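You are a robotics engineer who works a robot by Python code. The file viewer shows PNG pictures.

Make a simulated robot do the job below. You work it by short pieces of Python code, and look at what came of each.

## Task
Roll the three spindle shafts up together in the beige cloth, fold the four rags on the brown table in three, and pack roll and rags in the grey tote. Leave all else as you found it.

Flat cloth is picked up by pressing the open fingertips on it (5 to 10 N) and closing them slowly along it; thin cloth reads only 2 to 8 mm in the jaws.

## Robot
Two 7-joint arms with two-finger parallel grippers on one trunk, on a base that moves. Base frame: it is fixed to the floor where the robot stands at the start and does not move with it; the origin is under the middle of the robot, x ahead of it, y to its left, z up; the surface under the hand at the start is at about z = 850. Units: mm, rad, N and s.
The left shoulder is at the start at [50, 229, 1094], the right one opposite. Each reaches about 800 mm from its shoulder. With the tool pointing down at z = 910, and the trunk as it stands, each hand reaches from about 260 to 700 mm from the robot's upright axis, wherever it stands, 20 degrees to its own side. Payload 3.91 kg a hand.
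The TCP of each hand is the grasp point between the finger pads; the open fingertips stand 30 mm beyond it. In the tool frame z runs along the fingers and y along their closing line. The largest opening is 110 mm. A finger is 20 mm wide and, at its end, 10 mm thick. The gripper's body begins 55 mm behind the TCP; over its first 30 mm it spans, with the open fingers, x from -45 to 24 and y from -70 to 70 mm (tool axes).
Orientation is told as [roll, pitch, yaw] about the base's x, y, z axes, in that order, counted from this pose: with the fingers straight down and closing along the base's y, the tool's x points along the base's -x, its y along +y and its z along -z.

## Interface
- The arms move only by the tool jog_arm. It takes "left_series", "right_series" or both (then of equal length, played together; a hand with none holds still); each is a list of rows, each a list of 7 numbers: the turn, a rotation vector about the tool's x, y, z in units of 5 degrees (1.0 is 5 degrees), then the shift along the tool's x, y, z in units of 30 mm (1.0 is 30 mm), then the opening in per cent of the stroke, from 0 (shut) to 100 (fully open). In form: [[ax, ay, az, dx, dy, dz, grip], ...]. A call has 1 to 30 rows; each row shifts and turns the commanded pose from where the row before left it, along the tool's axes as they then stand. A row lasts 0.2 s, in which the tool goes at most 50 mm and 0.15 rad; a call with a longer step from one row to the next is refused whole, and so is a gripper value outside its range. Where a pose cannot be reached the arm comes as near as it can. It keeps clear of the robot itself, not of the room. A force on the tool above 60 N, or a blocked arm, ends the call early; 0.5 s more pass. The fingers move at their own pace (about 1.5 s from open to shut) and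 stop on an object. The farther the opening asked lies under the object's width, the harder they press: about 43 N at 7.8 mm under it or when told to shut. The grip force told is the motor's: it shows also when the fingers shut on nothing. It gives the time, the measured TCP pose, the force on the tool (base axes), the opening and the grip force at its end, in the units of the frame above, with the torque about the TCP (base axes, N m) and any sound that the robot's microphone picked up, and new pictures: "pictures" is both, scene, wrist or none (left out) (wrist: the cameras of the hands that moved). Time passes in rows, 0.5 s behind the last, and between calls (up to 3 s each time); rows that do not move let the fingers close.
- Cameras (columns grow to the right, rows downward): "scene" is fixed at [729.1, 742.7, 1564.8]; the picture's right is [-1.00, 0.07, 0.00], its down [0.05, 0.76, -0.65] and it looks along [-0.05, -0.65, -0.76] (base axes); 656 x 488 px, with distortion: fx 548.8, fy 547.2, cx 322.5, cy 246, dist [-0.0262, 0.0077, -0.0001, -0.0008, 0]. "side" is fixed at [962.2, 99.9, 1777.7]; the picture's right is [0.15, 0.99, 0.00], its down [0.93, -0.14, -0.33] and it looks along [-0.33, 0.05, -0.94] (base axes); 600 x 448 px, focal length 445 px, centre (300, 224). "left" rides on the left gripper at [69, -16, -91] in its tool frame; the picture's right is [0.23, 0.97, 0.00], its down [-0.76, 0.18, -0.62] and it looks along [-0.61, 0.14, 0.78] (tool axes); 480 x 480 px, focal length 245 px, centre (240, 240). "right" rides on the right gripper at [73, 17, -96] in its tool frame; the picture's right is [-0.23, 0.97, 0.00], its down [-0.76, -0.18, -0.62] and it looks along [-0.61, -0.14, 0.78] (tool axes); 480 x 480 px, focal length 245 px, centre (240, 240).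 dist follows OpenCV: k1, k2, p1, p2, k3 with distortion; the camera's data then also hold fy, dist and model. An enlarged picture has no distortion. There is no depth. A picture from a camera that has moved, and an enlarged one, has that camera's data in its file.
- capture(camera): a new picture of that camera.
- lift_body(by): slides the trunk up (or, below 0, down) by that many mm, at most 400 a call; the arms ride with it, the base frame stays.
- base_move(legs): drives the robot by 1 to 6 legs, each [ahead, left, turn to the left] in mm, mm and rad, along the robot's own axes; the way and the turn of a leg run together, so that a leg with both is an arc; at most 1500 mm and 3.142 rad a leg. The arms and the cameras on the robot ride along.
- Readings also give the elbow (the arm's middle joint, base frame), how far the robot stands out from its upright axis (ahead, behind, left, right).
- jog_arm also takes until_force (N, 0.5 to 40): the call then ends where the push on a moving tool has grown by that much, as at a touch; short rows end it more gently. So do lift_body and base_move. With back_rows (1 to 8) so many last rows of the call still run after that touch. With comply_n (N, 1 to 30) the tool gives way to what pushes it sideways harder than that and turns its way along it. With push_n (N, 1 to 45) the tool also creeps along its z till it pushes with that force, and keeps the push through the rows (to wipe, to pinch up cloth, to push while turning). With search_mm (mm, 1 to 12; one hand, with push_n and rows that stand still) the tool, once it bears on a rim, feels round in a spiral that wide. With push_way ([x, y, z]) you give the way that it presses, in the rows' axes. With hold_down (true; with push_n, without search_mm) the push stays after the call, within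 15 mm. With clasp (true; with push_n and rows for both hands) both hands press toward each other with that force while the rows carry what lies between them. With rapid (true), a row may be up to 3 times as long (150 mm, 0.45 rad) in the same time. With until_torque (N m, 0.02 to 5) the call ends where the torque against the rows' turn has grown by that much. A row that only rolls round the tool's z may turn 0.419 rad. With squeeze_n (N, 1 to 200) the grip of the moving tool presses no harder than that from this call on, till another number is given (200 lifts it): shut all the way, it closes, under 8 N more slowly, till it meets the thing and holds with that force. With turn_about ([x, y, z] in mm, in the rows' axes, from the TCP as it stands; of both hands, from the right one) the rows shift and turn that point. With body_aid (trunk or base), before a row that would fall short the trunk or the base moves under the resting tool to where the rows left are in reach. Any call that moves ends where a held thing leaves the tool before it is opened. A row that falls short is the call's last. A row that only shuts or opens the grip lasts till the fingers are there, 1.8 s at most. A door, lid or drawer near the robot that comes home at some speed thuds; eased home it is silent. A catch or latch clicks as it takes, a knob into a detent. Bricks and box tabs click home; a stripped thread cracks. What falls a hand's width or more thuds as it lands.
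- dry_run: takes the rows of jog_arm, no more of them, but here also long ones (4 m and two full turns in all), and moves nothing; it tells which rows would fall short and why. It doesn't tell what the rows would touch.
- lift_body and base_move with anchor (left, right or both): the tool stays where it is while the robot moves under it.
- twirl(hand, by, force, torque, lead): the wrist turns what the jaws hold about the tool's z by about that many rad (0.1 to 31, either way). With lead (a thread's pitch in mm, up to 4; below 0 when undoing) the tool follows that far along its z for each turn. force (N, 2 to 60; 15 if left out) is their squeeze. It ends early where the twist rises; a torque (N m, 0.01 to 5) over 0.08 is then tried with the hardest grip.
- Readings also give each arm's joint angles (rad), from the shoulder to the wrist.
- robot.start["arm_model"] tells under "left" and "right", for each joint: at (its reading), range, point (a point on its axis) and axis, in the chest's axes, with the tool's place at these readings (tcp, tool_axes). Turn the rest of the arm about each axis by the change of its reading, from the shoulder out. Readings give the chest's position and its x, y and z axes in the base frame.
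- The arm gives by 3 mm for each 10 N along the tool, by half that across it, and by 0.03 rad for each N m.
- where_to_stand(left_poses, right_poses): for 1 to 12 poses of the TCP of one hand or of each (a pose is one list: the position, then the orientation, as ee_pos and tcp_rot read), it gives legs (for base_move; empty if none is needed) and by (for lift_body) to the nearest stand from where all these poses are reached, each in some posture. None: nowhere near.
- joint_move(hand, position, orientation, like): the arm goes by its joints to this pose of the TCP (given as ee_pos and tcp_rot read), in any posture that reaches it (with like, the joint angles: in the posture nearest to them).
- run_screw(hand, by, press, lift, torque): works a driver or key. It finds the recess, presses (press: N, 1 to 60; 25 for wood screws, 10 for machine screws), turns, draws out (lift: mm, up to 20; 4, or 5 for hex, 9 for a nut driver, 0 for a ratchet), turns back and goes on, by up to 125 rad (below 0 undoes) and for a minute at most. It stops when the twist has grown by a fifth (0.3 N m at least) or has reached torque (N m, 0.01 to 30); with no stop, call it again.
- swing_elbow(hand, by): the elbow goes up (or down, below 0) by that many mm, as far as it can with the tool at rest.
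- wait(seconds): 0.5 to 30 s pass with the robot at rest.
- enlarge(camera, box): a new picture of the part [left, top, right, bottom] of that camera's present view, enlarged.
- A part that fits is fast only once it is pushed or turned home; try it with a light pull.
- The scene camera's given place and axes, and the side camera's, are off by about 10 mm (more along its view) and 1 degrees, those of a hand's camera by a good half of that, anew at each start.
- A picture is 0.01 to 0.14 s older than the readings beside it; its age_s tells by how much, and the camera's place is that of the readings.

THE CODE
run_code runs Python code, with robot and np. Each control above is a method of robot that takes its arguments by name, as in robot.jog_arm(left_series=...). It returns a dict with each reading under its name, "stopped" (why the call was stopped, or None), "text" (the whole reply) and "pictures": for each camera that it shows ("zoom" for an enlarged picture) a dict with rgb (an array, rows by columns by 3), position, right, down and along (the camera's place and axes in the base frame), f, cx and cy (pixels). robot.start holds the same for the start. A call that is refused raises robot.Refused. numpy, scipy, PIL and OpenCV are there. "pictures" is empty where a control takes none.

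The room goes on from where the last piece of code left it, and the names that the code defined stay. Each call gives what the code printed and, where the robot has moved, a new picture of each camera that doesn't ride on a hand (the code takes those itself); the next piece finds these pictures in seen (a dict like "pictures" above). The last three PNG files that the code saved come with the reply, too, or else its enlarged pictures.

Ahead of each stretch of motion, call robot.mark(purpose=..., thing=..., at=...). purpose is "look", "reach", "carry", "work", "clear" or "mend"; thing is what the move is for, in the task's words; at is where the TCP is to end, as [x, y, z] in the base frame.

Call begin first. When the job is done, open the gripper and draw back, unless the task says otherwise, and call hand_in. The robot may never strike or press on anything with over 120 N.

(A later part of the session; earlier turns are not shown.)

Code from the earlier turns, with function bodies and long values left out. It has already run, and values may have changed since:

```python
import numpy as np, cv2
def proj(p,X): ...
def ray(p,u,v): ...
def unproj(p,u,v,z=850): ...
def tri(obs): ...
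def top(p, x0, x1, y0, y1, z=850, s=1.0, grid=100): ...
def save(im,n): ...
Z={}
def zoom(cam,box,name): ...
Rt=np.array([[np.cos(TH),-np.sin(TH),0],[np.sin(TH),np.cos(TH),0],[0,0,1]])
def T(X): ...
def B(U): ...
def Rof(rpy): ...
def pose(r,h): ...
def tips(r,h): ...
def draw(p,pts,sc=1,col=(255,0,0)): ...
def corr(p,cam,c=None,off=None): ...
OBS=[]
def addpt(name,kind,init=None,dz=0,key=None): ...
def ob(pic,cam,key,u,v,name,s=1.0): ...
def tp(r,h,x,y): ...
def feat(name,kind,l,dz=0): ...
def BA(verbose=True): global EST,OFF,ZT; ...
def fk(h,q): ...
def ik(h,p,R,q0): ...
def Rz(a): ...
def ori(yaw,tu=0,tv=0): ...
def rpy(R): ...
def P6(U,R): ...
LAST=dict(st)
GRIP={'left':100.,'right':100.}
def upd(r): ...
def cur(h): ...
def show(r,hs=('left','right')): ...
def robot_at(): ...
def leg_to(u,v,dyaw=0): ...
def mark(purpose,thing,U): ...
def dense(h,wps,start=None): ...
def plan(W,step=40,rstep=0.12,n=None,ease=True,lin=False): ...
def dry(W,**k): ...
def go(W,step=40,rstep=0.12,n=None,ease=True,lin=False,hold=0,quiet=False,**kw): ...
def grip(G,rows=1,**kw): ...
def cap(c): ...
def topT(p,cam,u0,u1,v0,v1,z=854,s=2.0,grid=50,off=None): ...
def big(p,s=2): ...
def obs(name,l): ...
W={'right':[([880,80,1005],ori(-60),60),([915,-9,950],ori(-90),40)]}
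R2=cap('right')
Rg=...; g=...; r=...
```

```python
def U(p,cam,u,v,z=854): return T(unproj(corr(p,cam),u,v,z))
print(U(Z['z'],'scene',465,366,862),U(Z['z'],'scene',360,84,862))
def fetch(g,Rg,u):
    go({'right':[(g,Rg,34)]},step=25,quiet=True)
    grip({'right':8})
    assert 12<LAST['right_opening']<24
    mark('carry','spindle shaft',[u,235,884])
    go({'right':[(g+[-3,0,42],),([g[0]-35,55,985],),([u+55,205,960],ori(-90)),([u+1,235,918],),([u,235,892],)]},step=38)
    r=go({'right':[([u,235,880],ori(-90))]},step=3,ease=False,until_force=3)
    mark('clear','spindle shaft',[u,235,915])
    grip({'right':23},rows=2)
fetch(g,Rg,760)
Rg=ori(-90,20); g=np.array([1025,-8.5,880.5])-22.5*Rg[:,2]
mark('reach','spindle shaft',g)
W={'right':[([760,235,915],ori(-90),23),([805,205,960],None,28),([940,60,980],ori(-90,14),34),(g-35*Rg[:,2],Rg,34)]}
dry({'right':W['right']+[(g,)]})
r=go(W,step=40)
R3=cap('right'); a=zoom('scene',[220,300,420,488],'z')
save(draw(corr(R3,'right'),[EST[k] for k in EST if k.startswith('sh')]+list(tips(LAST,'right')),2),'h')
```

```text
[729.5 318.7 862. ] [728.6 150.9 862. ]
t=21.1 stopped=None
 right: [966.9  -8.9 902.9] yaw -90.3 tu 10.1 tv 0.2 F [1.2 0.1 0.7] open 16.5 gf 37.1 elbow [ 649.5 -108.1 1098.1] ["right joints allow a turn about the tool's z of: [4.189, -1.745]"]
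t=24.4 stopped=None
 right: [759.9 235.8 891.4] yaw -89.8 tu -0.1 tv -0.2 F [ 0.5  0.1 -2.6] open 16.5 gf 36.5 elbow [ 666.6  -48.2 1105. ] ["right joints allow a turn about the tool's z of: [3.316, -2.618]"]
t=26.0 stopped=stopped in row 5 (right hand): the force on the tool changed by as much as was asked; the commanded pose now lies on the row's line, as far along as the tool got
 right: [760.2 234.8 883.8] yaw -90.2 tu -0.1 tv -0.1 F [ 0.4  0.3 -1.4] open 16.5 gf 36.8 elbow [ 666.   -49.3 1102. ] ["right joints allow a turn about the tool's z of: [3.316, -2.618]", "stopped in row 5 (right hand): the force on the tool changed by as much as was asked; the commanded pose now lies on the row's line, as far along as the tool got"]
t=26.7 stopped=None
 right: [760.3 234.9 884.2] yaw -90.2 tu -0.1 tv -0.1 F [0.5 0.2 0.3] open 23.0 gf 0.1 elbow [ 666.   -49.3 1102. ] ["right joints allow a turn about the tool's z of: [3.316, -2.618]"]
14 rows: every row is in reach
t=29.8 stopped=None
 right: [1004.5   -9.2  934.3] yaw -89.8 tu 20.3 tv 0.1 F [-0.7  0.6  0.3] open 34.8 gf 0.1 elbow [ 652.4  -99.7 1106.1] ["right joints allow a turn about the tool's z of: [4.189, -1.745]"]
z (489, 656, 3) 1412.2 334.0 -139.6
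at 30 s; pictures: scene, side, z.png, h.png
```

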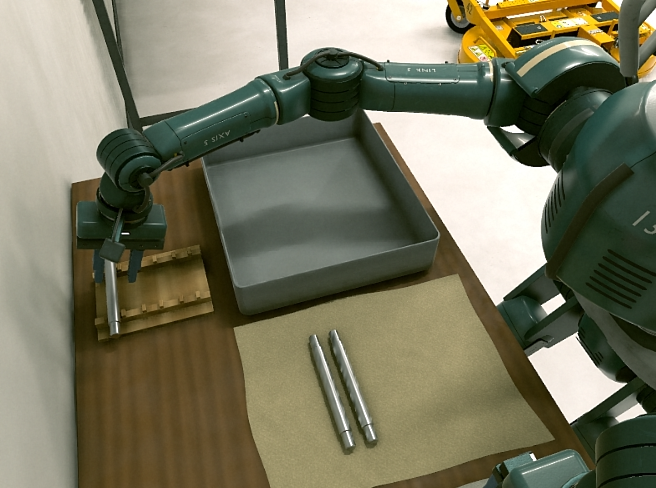

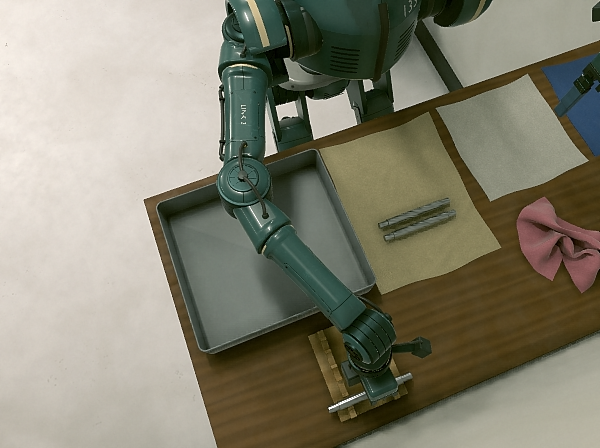

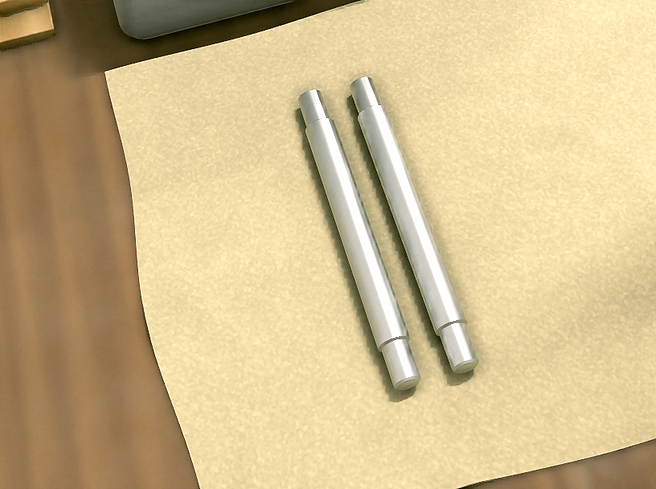

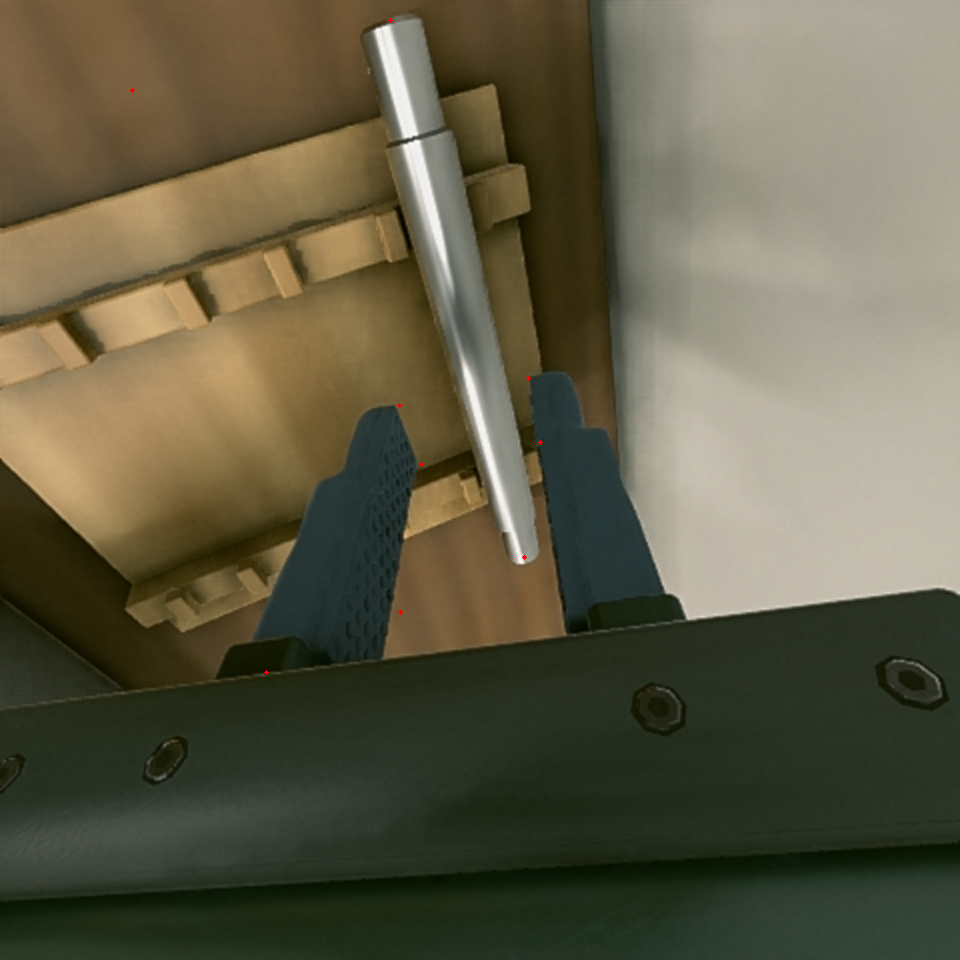

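```python
fetch(g,Rg,791)
mark('reach','beige cloth',[860,125,884])
r=go({'right':[([791,235,918],ori(-90),23),([820,190,945],None,32),([858,128,950],None,40)]},step=35)
R3=cap('right'); Sd=cap('side'); Sc=cap('scene')
save(np.hstack([topT(Sd,'side',470,920,50,450),topT(Sc,'scene',470,920,50,450)]),'t')
save(big(R3),'h')
```

```text
t=31.8 stopped=None
 right: [1017.5   -8.1  901.7] yaw -90.0 tu 19.9 tv 0.1 F [0.4 0.1 0.5] open 16.5 gf 37.7 elbow [ 660.   -75.5 1089.1] ["right joints allow a turn about the tool's z of: [4.189, -1.745]"]
t=35.3 stopped=None
 right: [792.  235.7 892.3] yaw -90.2 tu 0.1 tv -0.0 F [ 0.2 -0.  -2.6] open 16.5 gf 36.9 elbow [ 667.9  -37.3 1101. ] ["right joints allow a turn about the tool's z of: [3.316, -2.618]"]
t=36.9 stopped=stopped in row 5 (right hand): the force on the tool changed by as much as was asked; the commanded pose now lies on the row's line, as far along as the tool got
 right: [791.2 235.5 883.8] yaw -90.1 tu 0.1 tv -0.0 F [ 0.   0.1 -1.5] open 16.5 gf 37.2 elbow [ 668.1  -37.5 1097. ] ["right joints allow a turn about the tool's z of: [3.316, -2.618]", "stopped in row 5 (right hand): the force on the tool changed by as much as was asked; the commanded pose now lies on the row's line, as far along as the tool got"]
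t=37.7 stopped=None
 right: [791.5 235.4 884. ] yaw -90.2 tu 0.1 tv -0.0 F [0.1 0.3 0.3] open 22.7 gf 0.1 elbow [ 668.1  -37.5 1097. ] ["right joints allow a turn about the tool's z of: [3.316, -2.618]"]
t=39.8 stopped=None
 right: [858.2 127.5 949.5] yaw -89.7 tu -0.3 tv 0.4 F [0.1 0.1 0.3] open 39.4 gf 0.0 elbow [ 653.1  -92.5 1123.9] ["right joints allow a turn about the tool's z of: [3.665, -2.269]"]
at 40 s; pictures: scene, side, t.png, h.png
```

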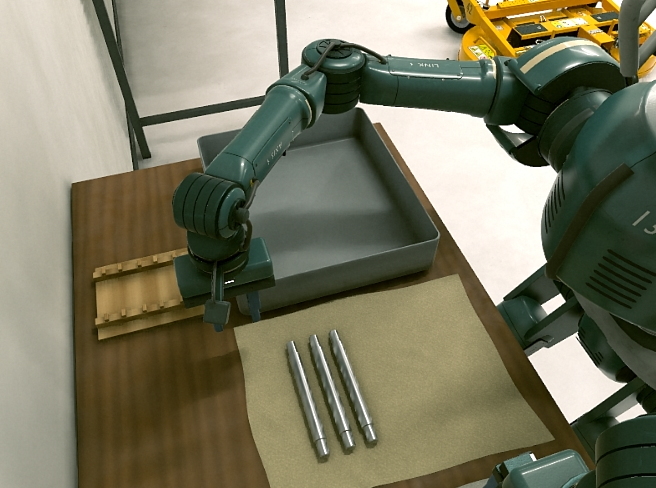

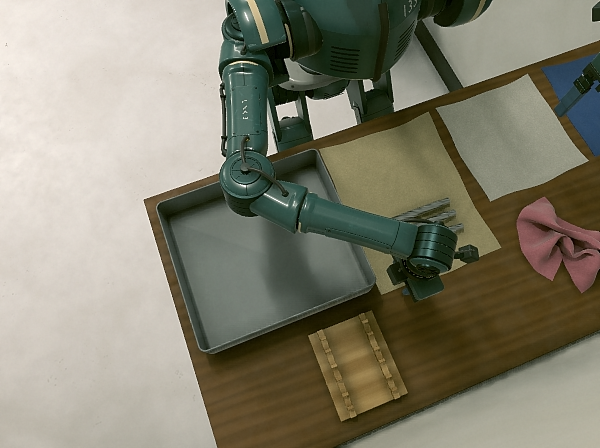

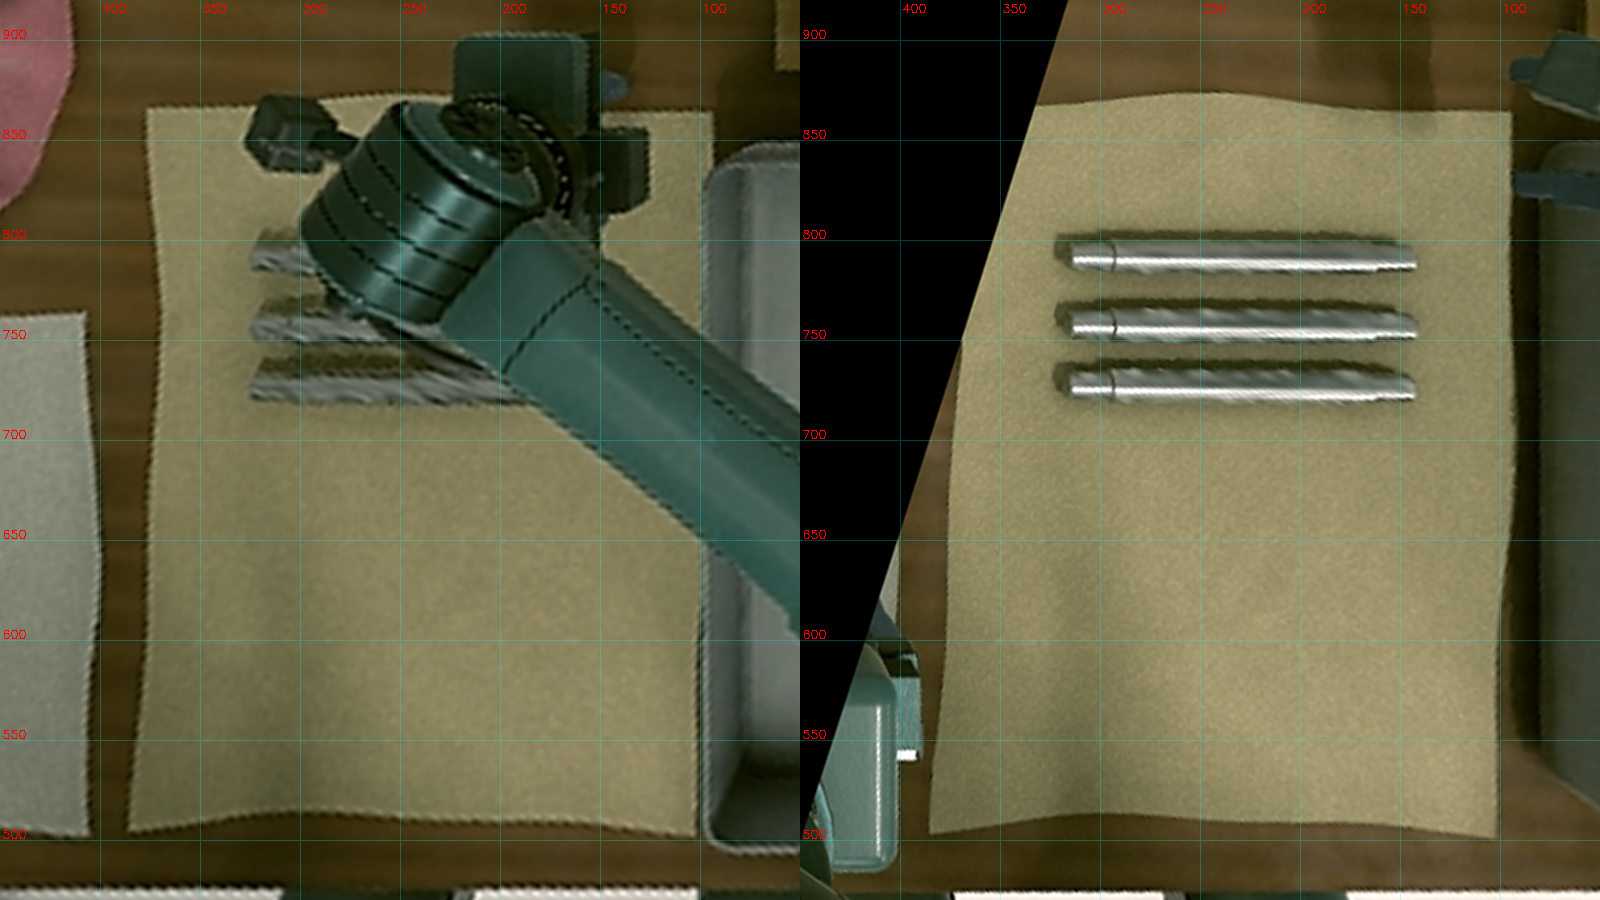

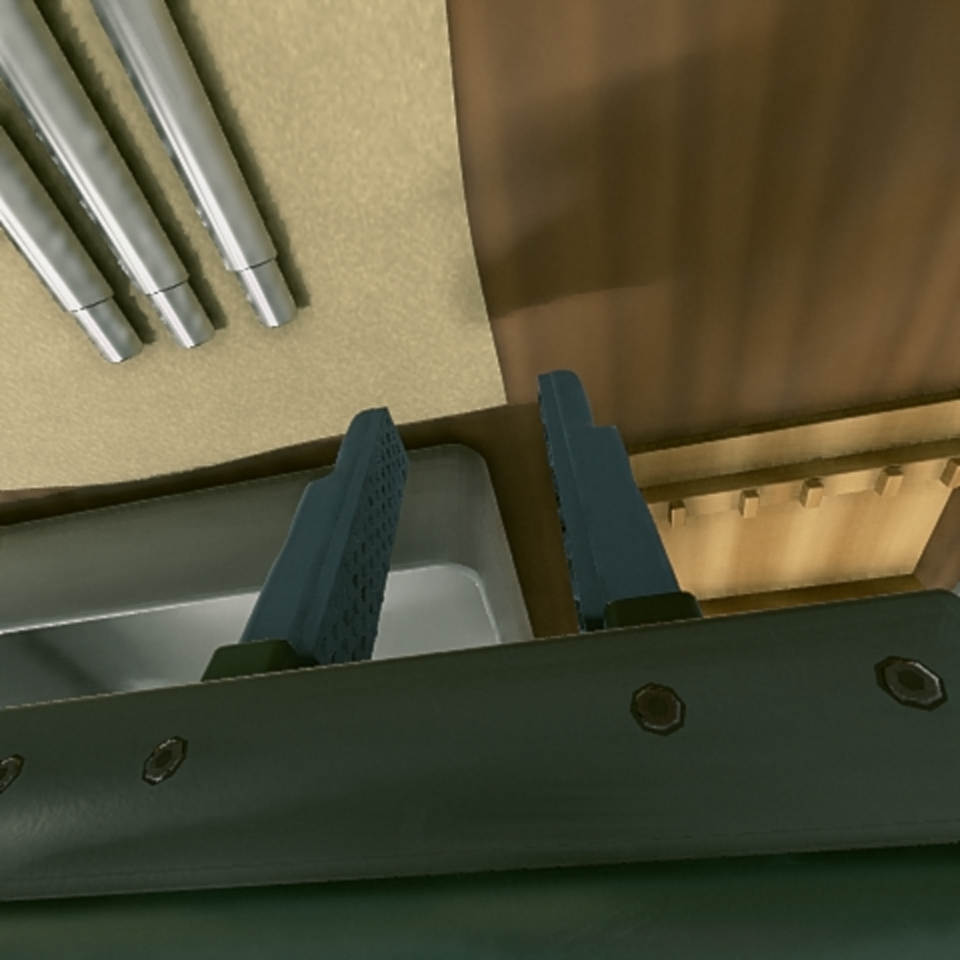

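```python
def chest():
    return T(LAST['chest position']), Rt.T@np.array(LAST['chest axes']).T
def ikT(h,p,R,q):
    c,A=chest(); q,e,el=ik(h,A.T@(np.array(p)-c),A.T@R,np.array(q,float)); return q,e,c+A@el
qL=np.array(LAST['left_joint angles']); print(qL,LAST['right_joint angles'])
c,A=chest()
print('same branch',ikT('left',[850,340,950],ori(-90),qL))
for seed in [(1.6,.4,-1.6,1.4,1.5,-1.5,-1),(1.6,.4,1.6,1.4,1.5,-1.5,-1),(1.6,.4,-1.6,1.4,-1.5,1.5,2),(1.6,.4,1.6,1.4,-1.5,1.5,2),(1.6,.4,1.6,1.4,-1.5,-1.5,-1)]:
    q,e,el=ikT('left',[850,345,1000],ori(-90),seed); print(q.round(2).tolist(),round(e,1),el)
    if e<2:
        for f in np.linspace(0,1,7):
            a,b,ps,_=fk('left',qL+(q-qL)*f); print('    ',c+A@a,b[:,2].round(2).tolist(),c+A@ps[3])
```

```text
[-0.4  2.3  0.7  1.8  2.3 -1.6  0.6] [1.674, 0.393, -1.59, 1.274, -1.478, 1.616, -0.695]
same branch (array([-1.1,  2.5,  1.1,  1.7,  1.9, -1.2, -0.6]), np.float64(77.16855161886888), array([ 598.9,  633.2, 1203.9]))
[1.74, 0.39, -1.52, 1.28, 1.69, -1.72, -0.67] 0.0 [ 651.2  565.8 1143.4]
     [ 708.4  535.5 1115.4] [-0.0, 0.0, -1.0] [ 452.1  690.6 1288.3]
     [ 692.9  660.8 1105. ] [0.12, -0.18, -0.98] [ 382.1  748.8 1221.1]
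     [ 692.5  706.4 1034.2] [0.17, -0.4, -0.9] [ 371.6  775.1 1124.9]
     [734.9 659.6 962.1] [0.1, -0.57, -0.82] [ 425.1  766.2 1044.6]
     [792.2 550.  935.8] [-0.06, -0.59, -0.81] [ 517.5  723.7 1017.7]
     [830.1 430.3 954.5] [-0.14, -0.39, -0.91] [ 606.   653.8 1056.4]
     [ 850.  345. 1000.] [0.0, -0.0, -1.0] [ 651.2  565.8 1143.4]
[1.98, -0.35, 2.52, 0.57, 0.73, 1.66, 1.56] 76.8 [ 637.9  370.3 1197.6]
[1.77, 0.39, -1.58, 1.28, -1.41, 1.69, 2.47] 0.0 [ 649.6  566.  1152.1]
     [ 708.4  535.5 1115.4] [-0.0, 0.0, -1.0] [ 452.1  690.6 1288.3]
     [ 804.5  724.  1158.8] [0.71, 0.15, -0.69] [ 381.4  748.8 1221.1]
     [ 843.8  827.7 1175.7] [0.96, 0.24, -0.15] [ 371.3  775.1 1124.7]
     [ 900.1  745.1 1167. ] [0.96, -0.11, 0.27] [ 426.   766.1 1045.2]
     [ 917.2  512.7 1138.6] [0.59, -0.76, 0.26] [ 519.2  723.5 1020.6]
     [ 857.7  327.9 1047.2] [0.0, -0.91, -0.42] [ 606.9  653.7 1062.5]
     [ 850.  345. 1000.] [-0.0, -0.0, -1.0] [ 649.6  566.  1152.1]
[1.98, -0.35, 2.52, 0.57, 0.73, 1.66, 1.56] 76.8 [ 637.9  370.3 1197.6]
[1.98, -0.35, 2.52, 0.58, -2.41, -1.66, -1.58] 76.8 [ 637.9  370.3 1197.7]
at 40 s; pictures: none, as the robot has not moved
```

```python
def jmove(h,p,R,like=None):
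    k=dict(hand=h,position=[float(x) for x in B(p)],orientation=[float(x) for x in rpy(Rt@R)])
    if like is not None: k['like']=[float(x) for x in like]
    r=upd(robot.joint_move(**k)); show(r,[h]); print(LAST[h+'_joint angles']); return r
q,e,el=ikT('left',[845,345,1020],ori(-90),(1.7,.4,-1.5,1.3,1.6,-1.7,-.7))
mark('reach','beige cloth',[838,340,884])
r=jmove('left',[845,345,1020],ori(-90),q)
L2=cap('left'); ST3=dict(LAST)
save(big(L2),'h')
```

```text
t=44.3 stopped=None
 left: [ 844.4  344.4 1020.5] yaw -90.0 tu 0.2 tv 0.2 F [ 0.1 -0.  -0.1] open 109.9 gf 0.1 elbow [ 652.8  564.7 1138. ] 
[1.71, 0.386, -1.412, 1.292, 1.635, -1.808, -0.648]
at 44 s; pictures: scene, side, h.png
```

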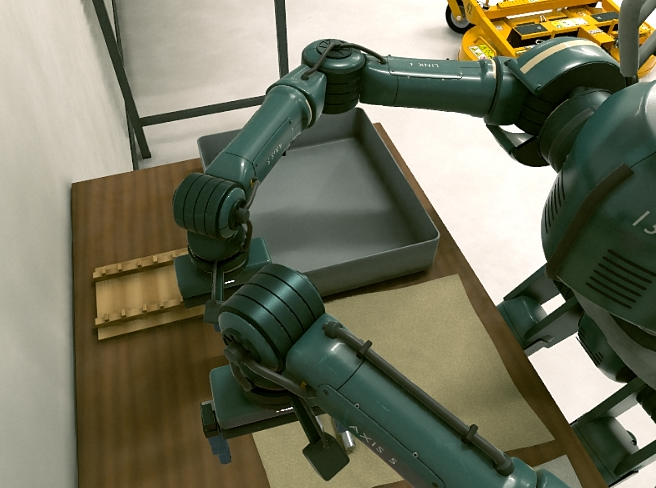

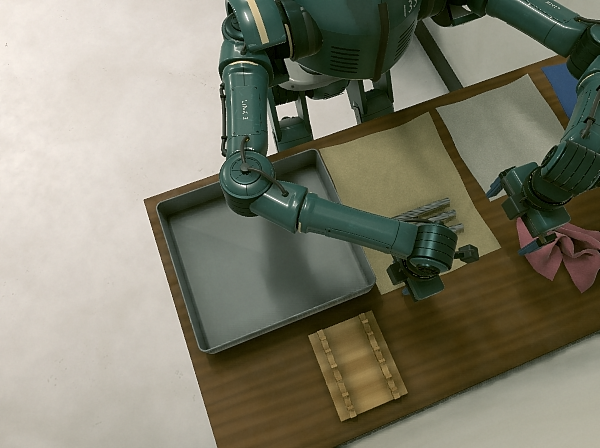

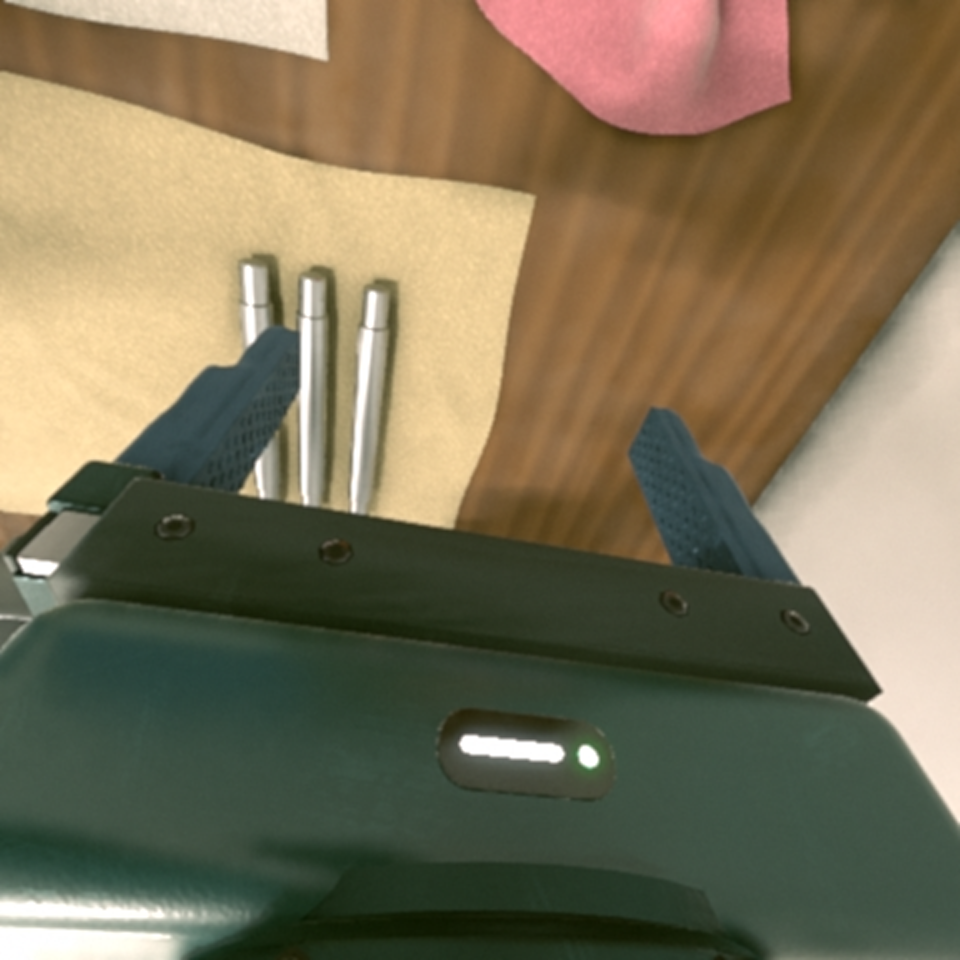

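```python
print(U(L2,'left',535/2,196/2),U(L2,'left',328/2,60/2),U(L2,'left',790/2,99/2,856))
_show=show
def show(r,hs=('left','right')):
    r=dict(r); r['text']='\n'.join(l for l in r['text'].split('\n') if 'joints allow a turn' not in l and not l.startswith('stopped in')); _show(r,hs)
def pinch(D,o,push=7,rows=8,pre=3):
    """D: hand-> shift (table frame) during closing; o opening at start"""
    ser={}
    for h,d in D.items():
        p,R=cur(h); dt=R.T@np.array(d,float)/rows/30
        rr=[[0,0,0,0,0,0,GRIP[h]]]*pre
        for k in range(rows): rr.append([0,0,0,float(dt[0]),float(dt[1]),0,float(GRIP[h]*(1-(k+1)/rows))])
        rr+=[[0,0,0,0,0,0,0]]*2
        ser[h+'_series']=rr
    r=upd(robot.jog_arm(**ser,push_n=push))
    for h in D: GRIP[h]=0.
    show(r,list(D)); return r
def wrists(name='h',s=2):
    global WL,WR
    WL=cap('left'); WR=cap('right'); save(np.hstack([big(WL,s),big(WR,s)]),name)
r=go({'left':[([842,340,930],ori(-90),44),([841,339,887],None,40)],'right':[([844,130,915],ori(-90),40),([840,131,887],None,40)]},step=30)
mark('work','beige cloth',[822,339,884])
r=pinch({'left':[-17,0,0],'right':[-17,0,0]},40)
wrists()
```

```text
[863.8 387.7 854. ] [763.2 416.2 854. ] [962.2 449.1 856. ]
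t=46.2 stopped=None
 left: [841.2 339.2 886.1] yaw -90.1 tu -0.3 tv -0.1 F [-0.1 -0.3  0. ] open 41.0 gf 0.1 elbow [ 653.   573.  1073.1]
 right: [840.3 131.6 887.2] yaw -90.2 tu 0.1 tv -0.3 F [0.5 0.4 0.5] open 39.4 gf 0.0 elbow [ 652.  -101.2 1094. ] 
t=49.0 stopped=None
 left: [825.1 338.8 878.9] yaw -90.1 tu 0.1 tv -0.4 F [ 2.  -0.7  6.6] open 7.0 gf 10.3 elbow [ 648.   582.3 1068.1]
 right: [825.  131.4 883.9] yaw -90.3 tu 0.7 tv -0.2 F [1.5 0.8 6.7] open 7.8 gf 12.5 elbow [ 648.  -110.7 1092.9]
at 49 s; pictures: scene, side, h.png
```

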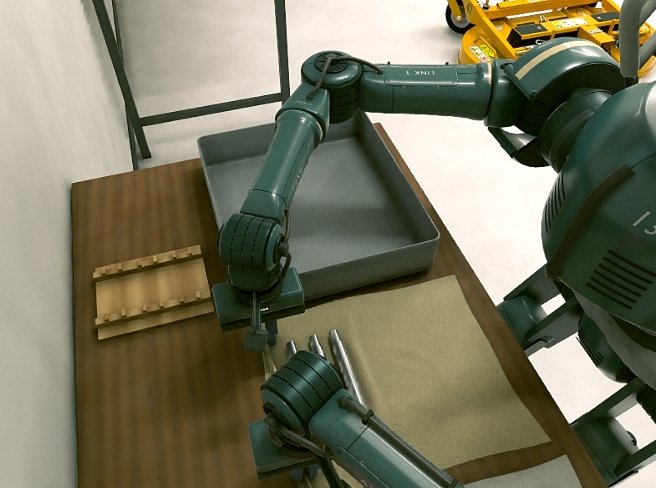

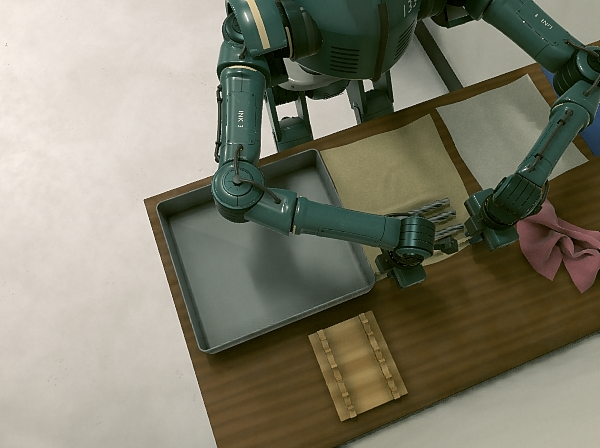

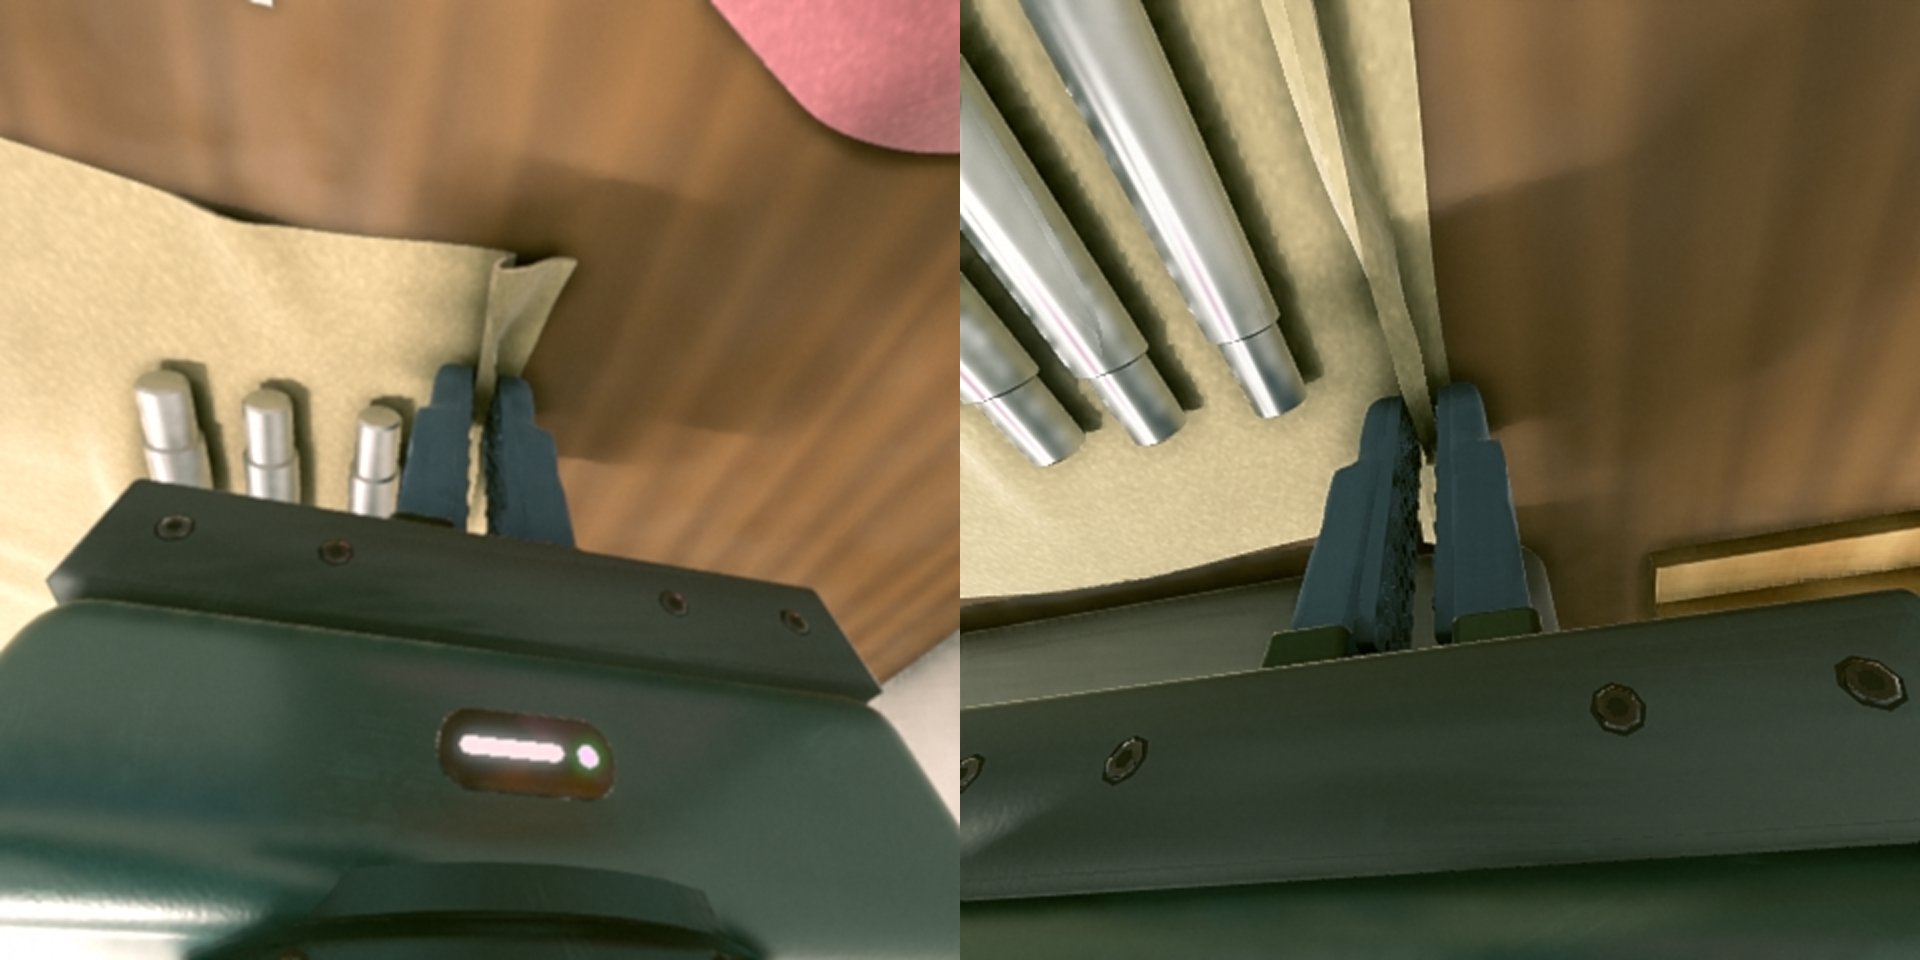

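```python
DZ={'left':-5.,'right':0.}
def tw(h,u,v,z,R,o=None): return (np.array([u,v,z+DZ[h]])-30*R[:,2],R,o)
pth=[(816,872,3),(796,884,10),(760,887,22),(730,884,31),(712,880,36)]
W={'left':[tw('left',u,340+min(2,t/5),z,ori(-90,t)) for u,z,t in pth],'right':[tw('right',u,131,z,ori(-90,t,-min(8,t/2))) for u,z,t in pth]}
dry(W,step=10,rstep=.06)
mark('work','beige cloth',W['right'][-1][0])
r=go(W,step=10,rstep=.06)
wrists()
a=zoom('scene',[240,290,460,488],'z')
```

```text
18 rows: every row is in reach
t=53.1 stopped=stopped in row 18 (left hand): the held thing left the tool; the commanded pose is now the measured one
 left: [693.5 342.4 896. ] yaw -90.0 tu 35.6 tv 0.1 F [-0.2 -0.7 -0.7] open 0.0 gf 33.2 elbow [ 616.1  640.  1066. ]
 right: [694.  134.7 902. ] yaw -94.5 tu 34.9 tv -8.0 F [-0.2  1.  -0.1] open 7.0 gf 9.0 elbow [ 639.5 -128.3 1116. ] 
z (489, 656, 3) 1339.6 259.9 -107.9
at 53 s; pictures: scene, side, h.png, z.png
```

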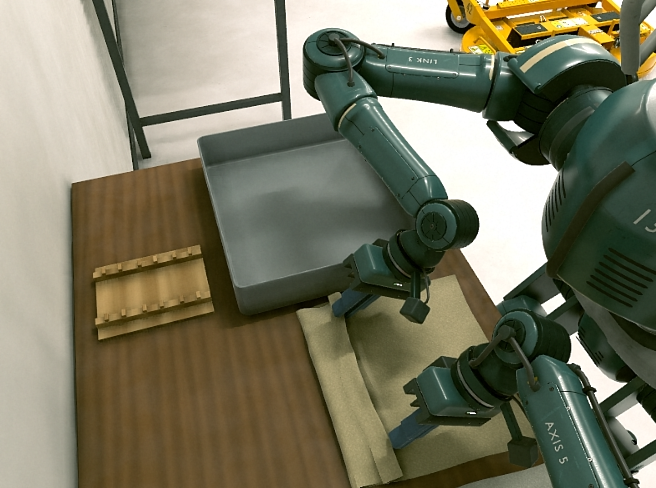

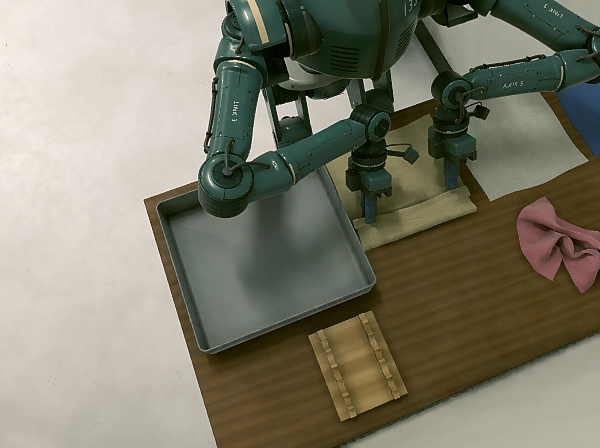

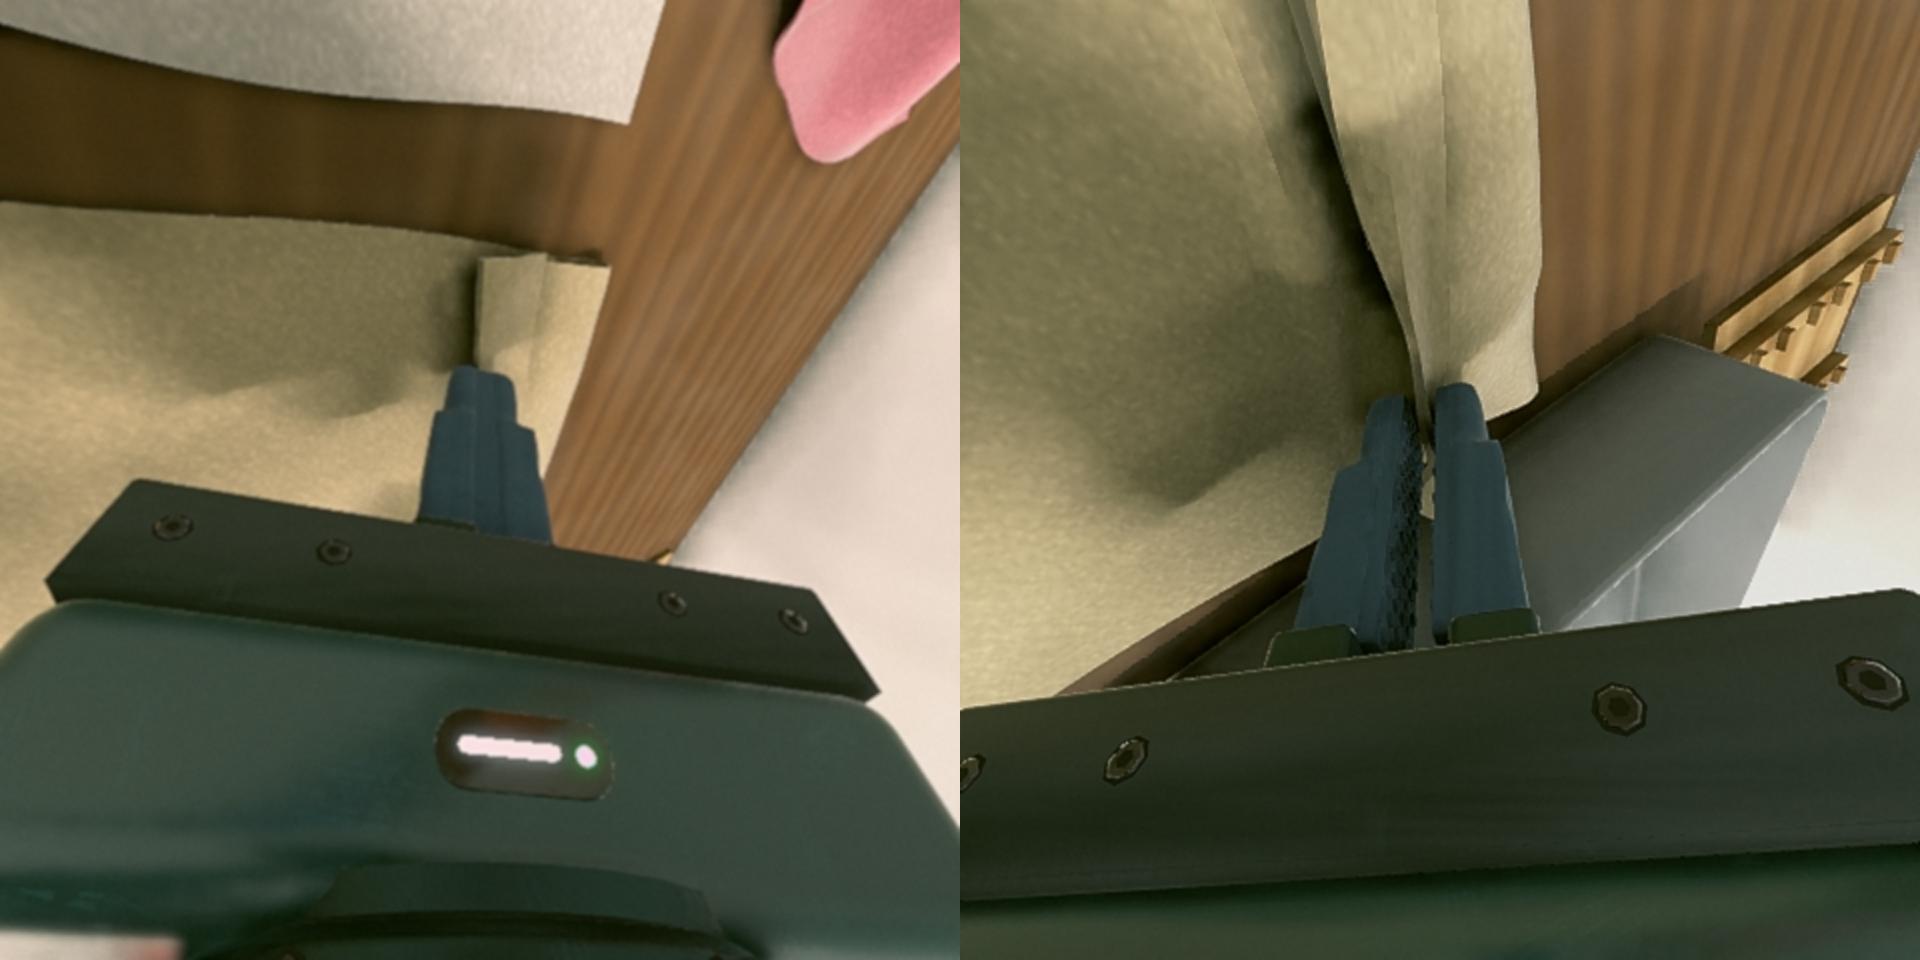

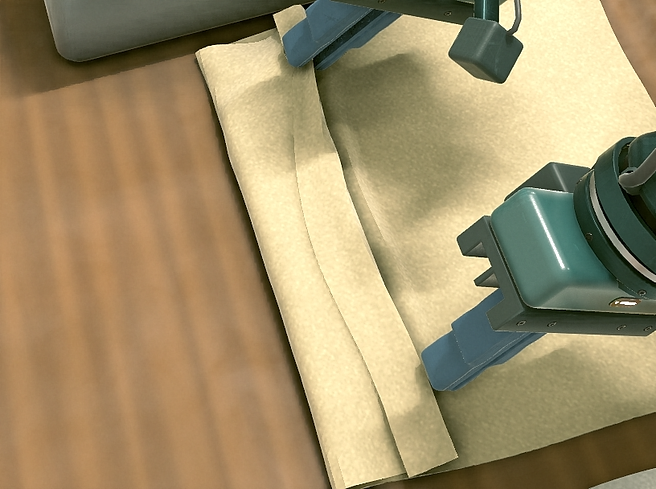

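```python
Sd=cap('side'); Sc=cap('scene')
a=zoom('side',[330,165,490,285],'z'); 
b=zoom('scene',[320,420,440,488],'zz')
save(np.hstack([topT(a,'side',620,850,50,430,z=865,s=2.5,grid=25),topT(Z['z'] if False else Sc,'scene',620,850,50,430,z=865,s=2.5,grid=25)]),'t')
r=robot.enlarge(camera='left',box=[200,90,340,230]); c1=r['pictures']['zoom']
r=robot.enlarge(camera='right',box=[150,120,330,300]); c2=r['pictures']['zoom']
save(np.hstack([big(c1),big(c2)]),'h')
save(np.hstack([a['rgb'],b['rgb'][:448]]),'z')
```

```text
z (448, 600, 3) 1660.7 -110.7 220.3
zz (489, 656, 3) 2979.8 13.1 -893.9
at 53 s; pictures: t.png, h.png, z.png
```

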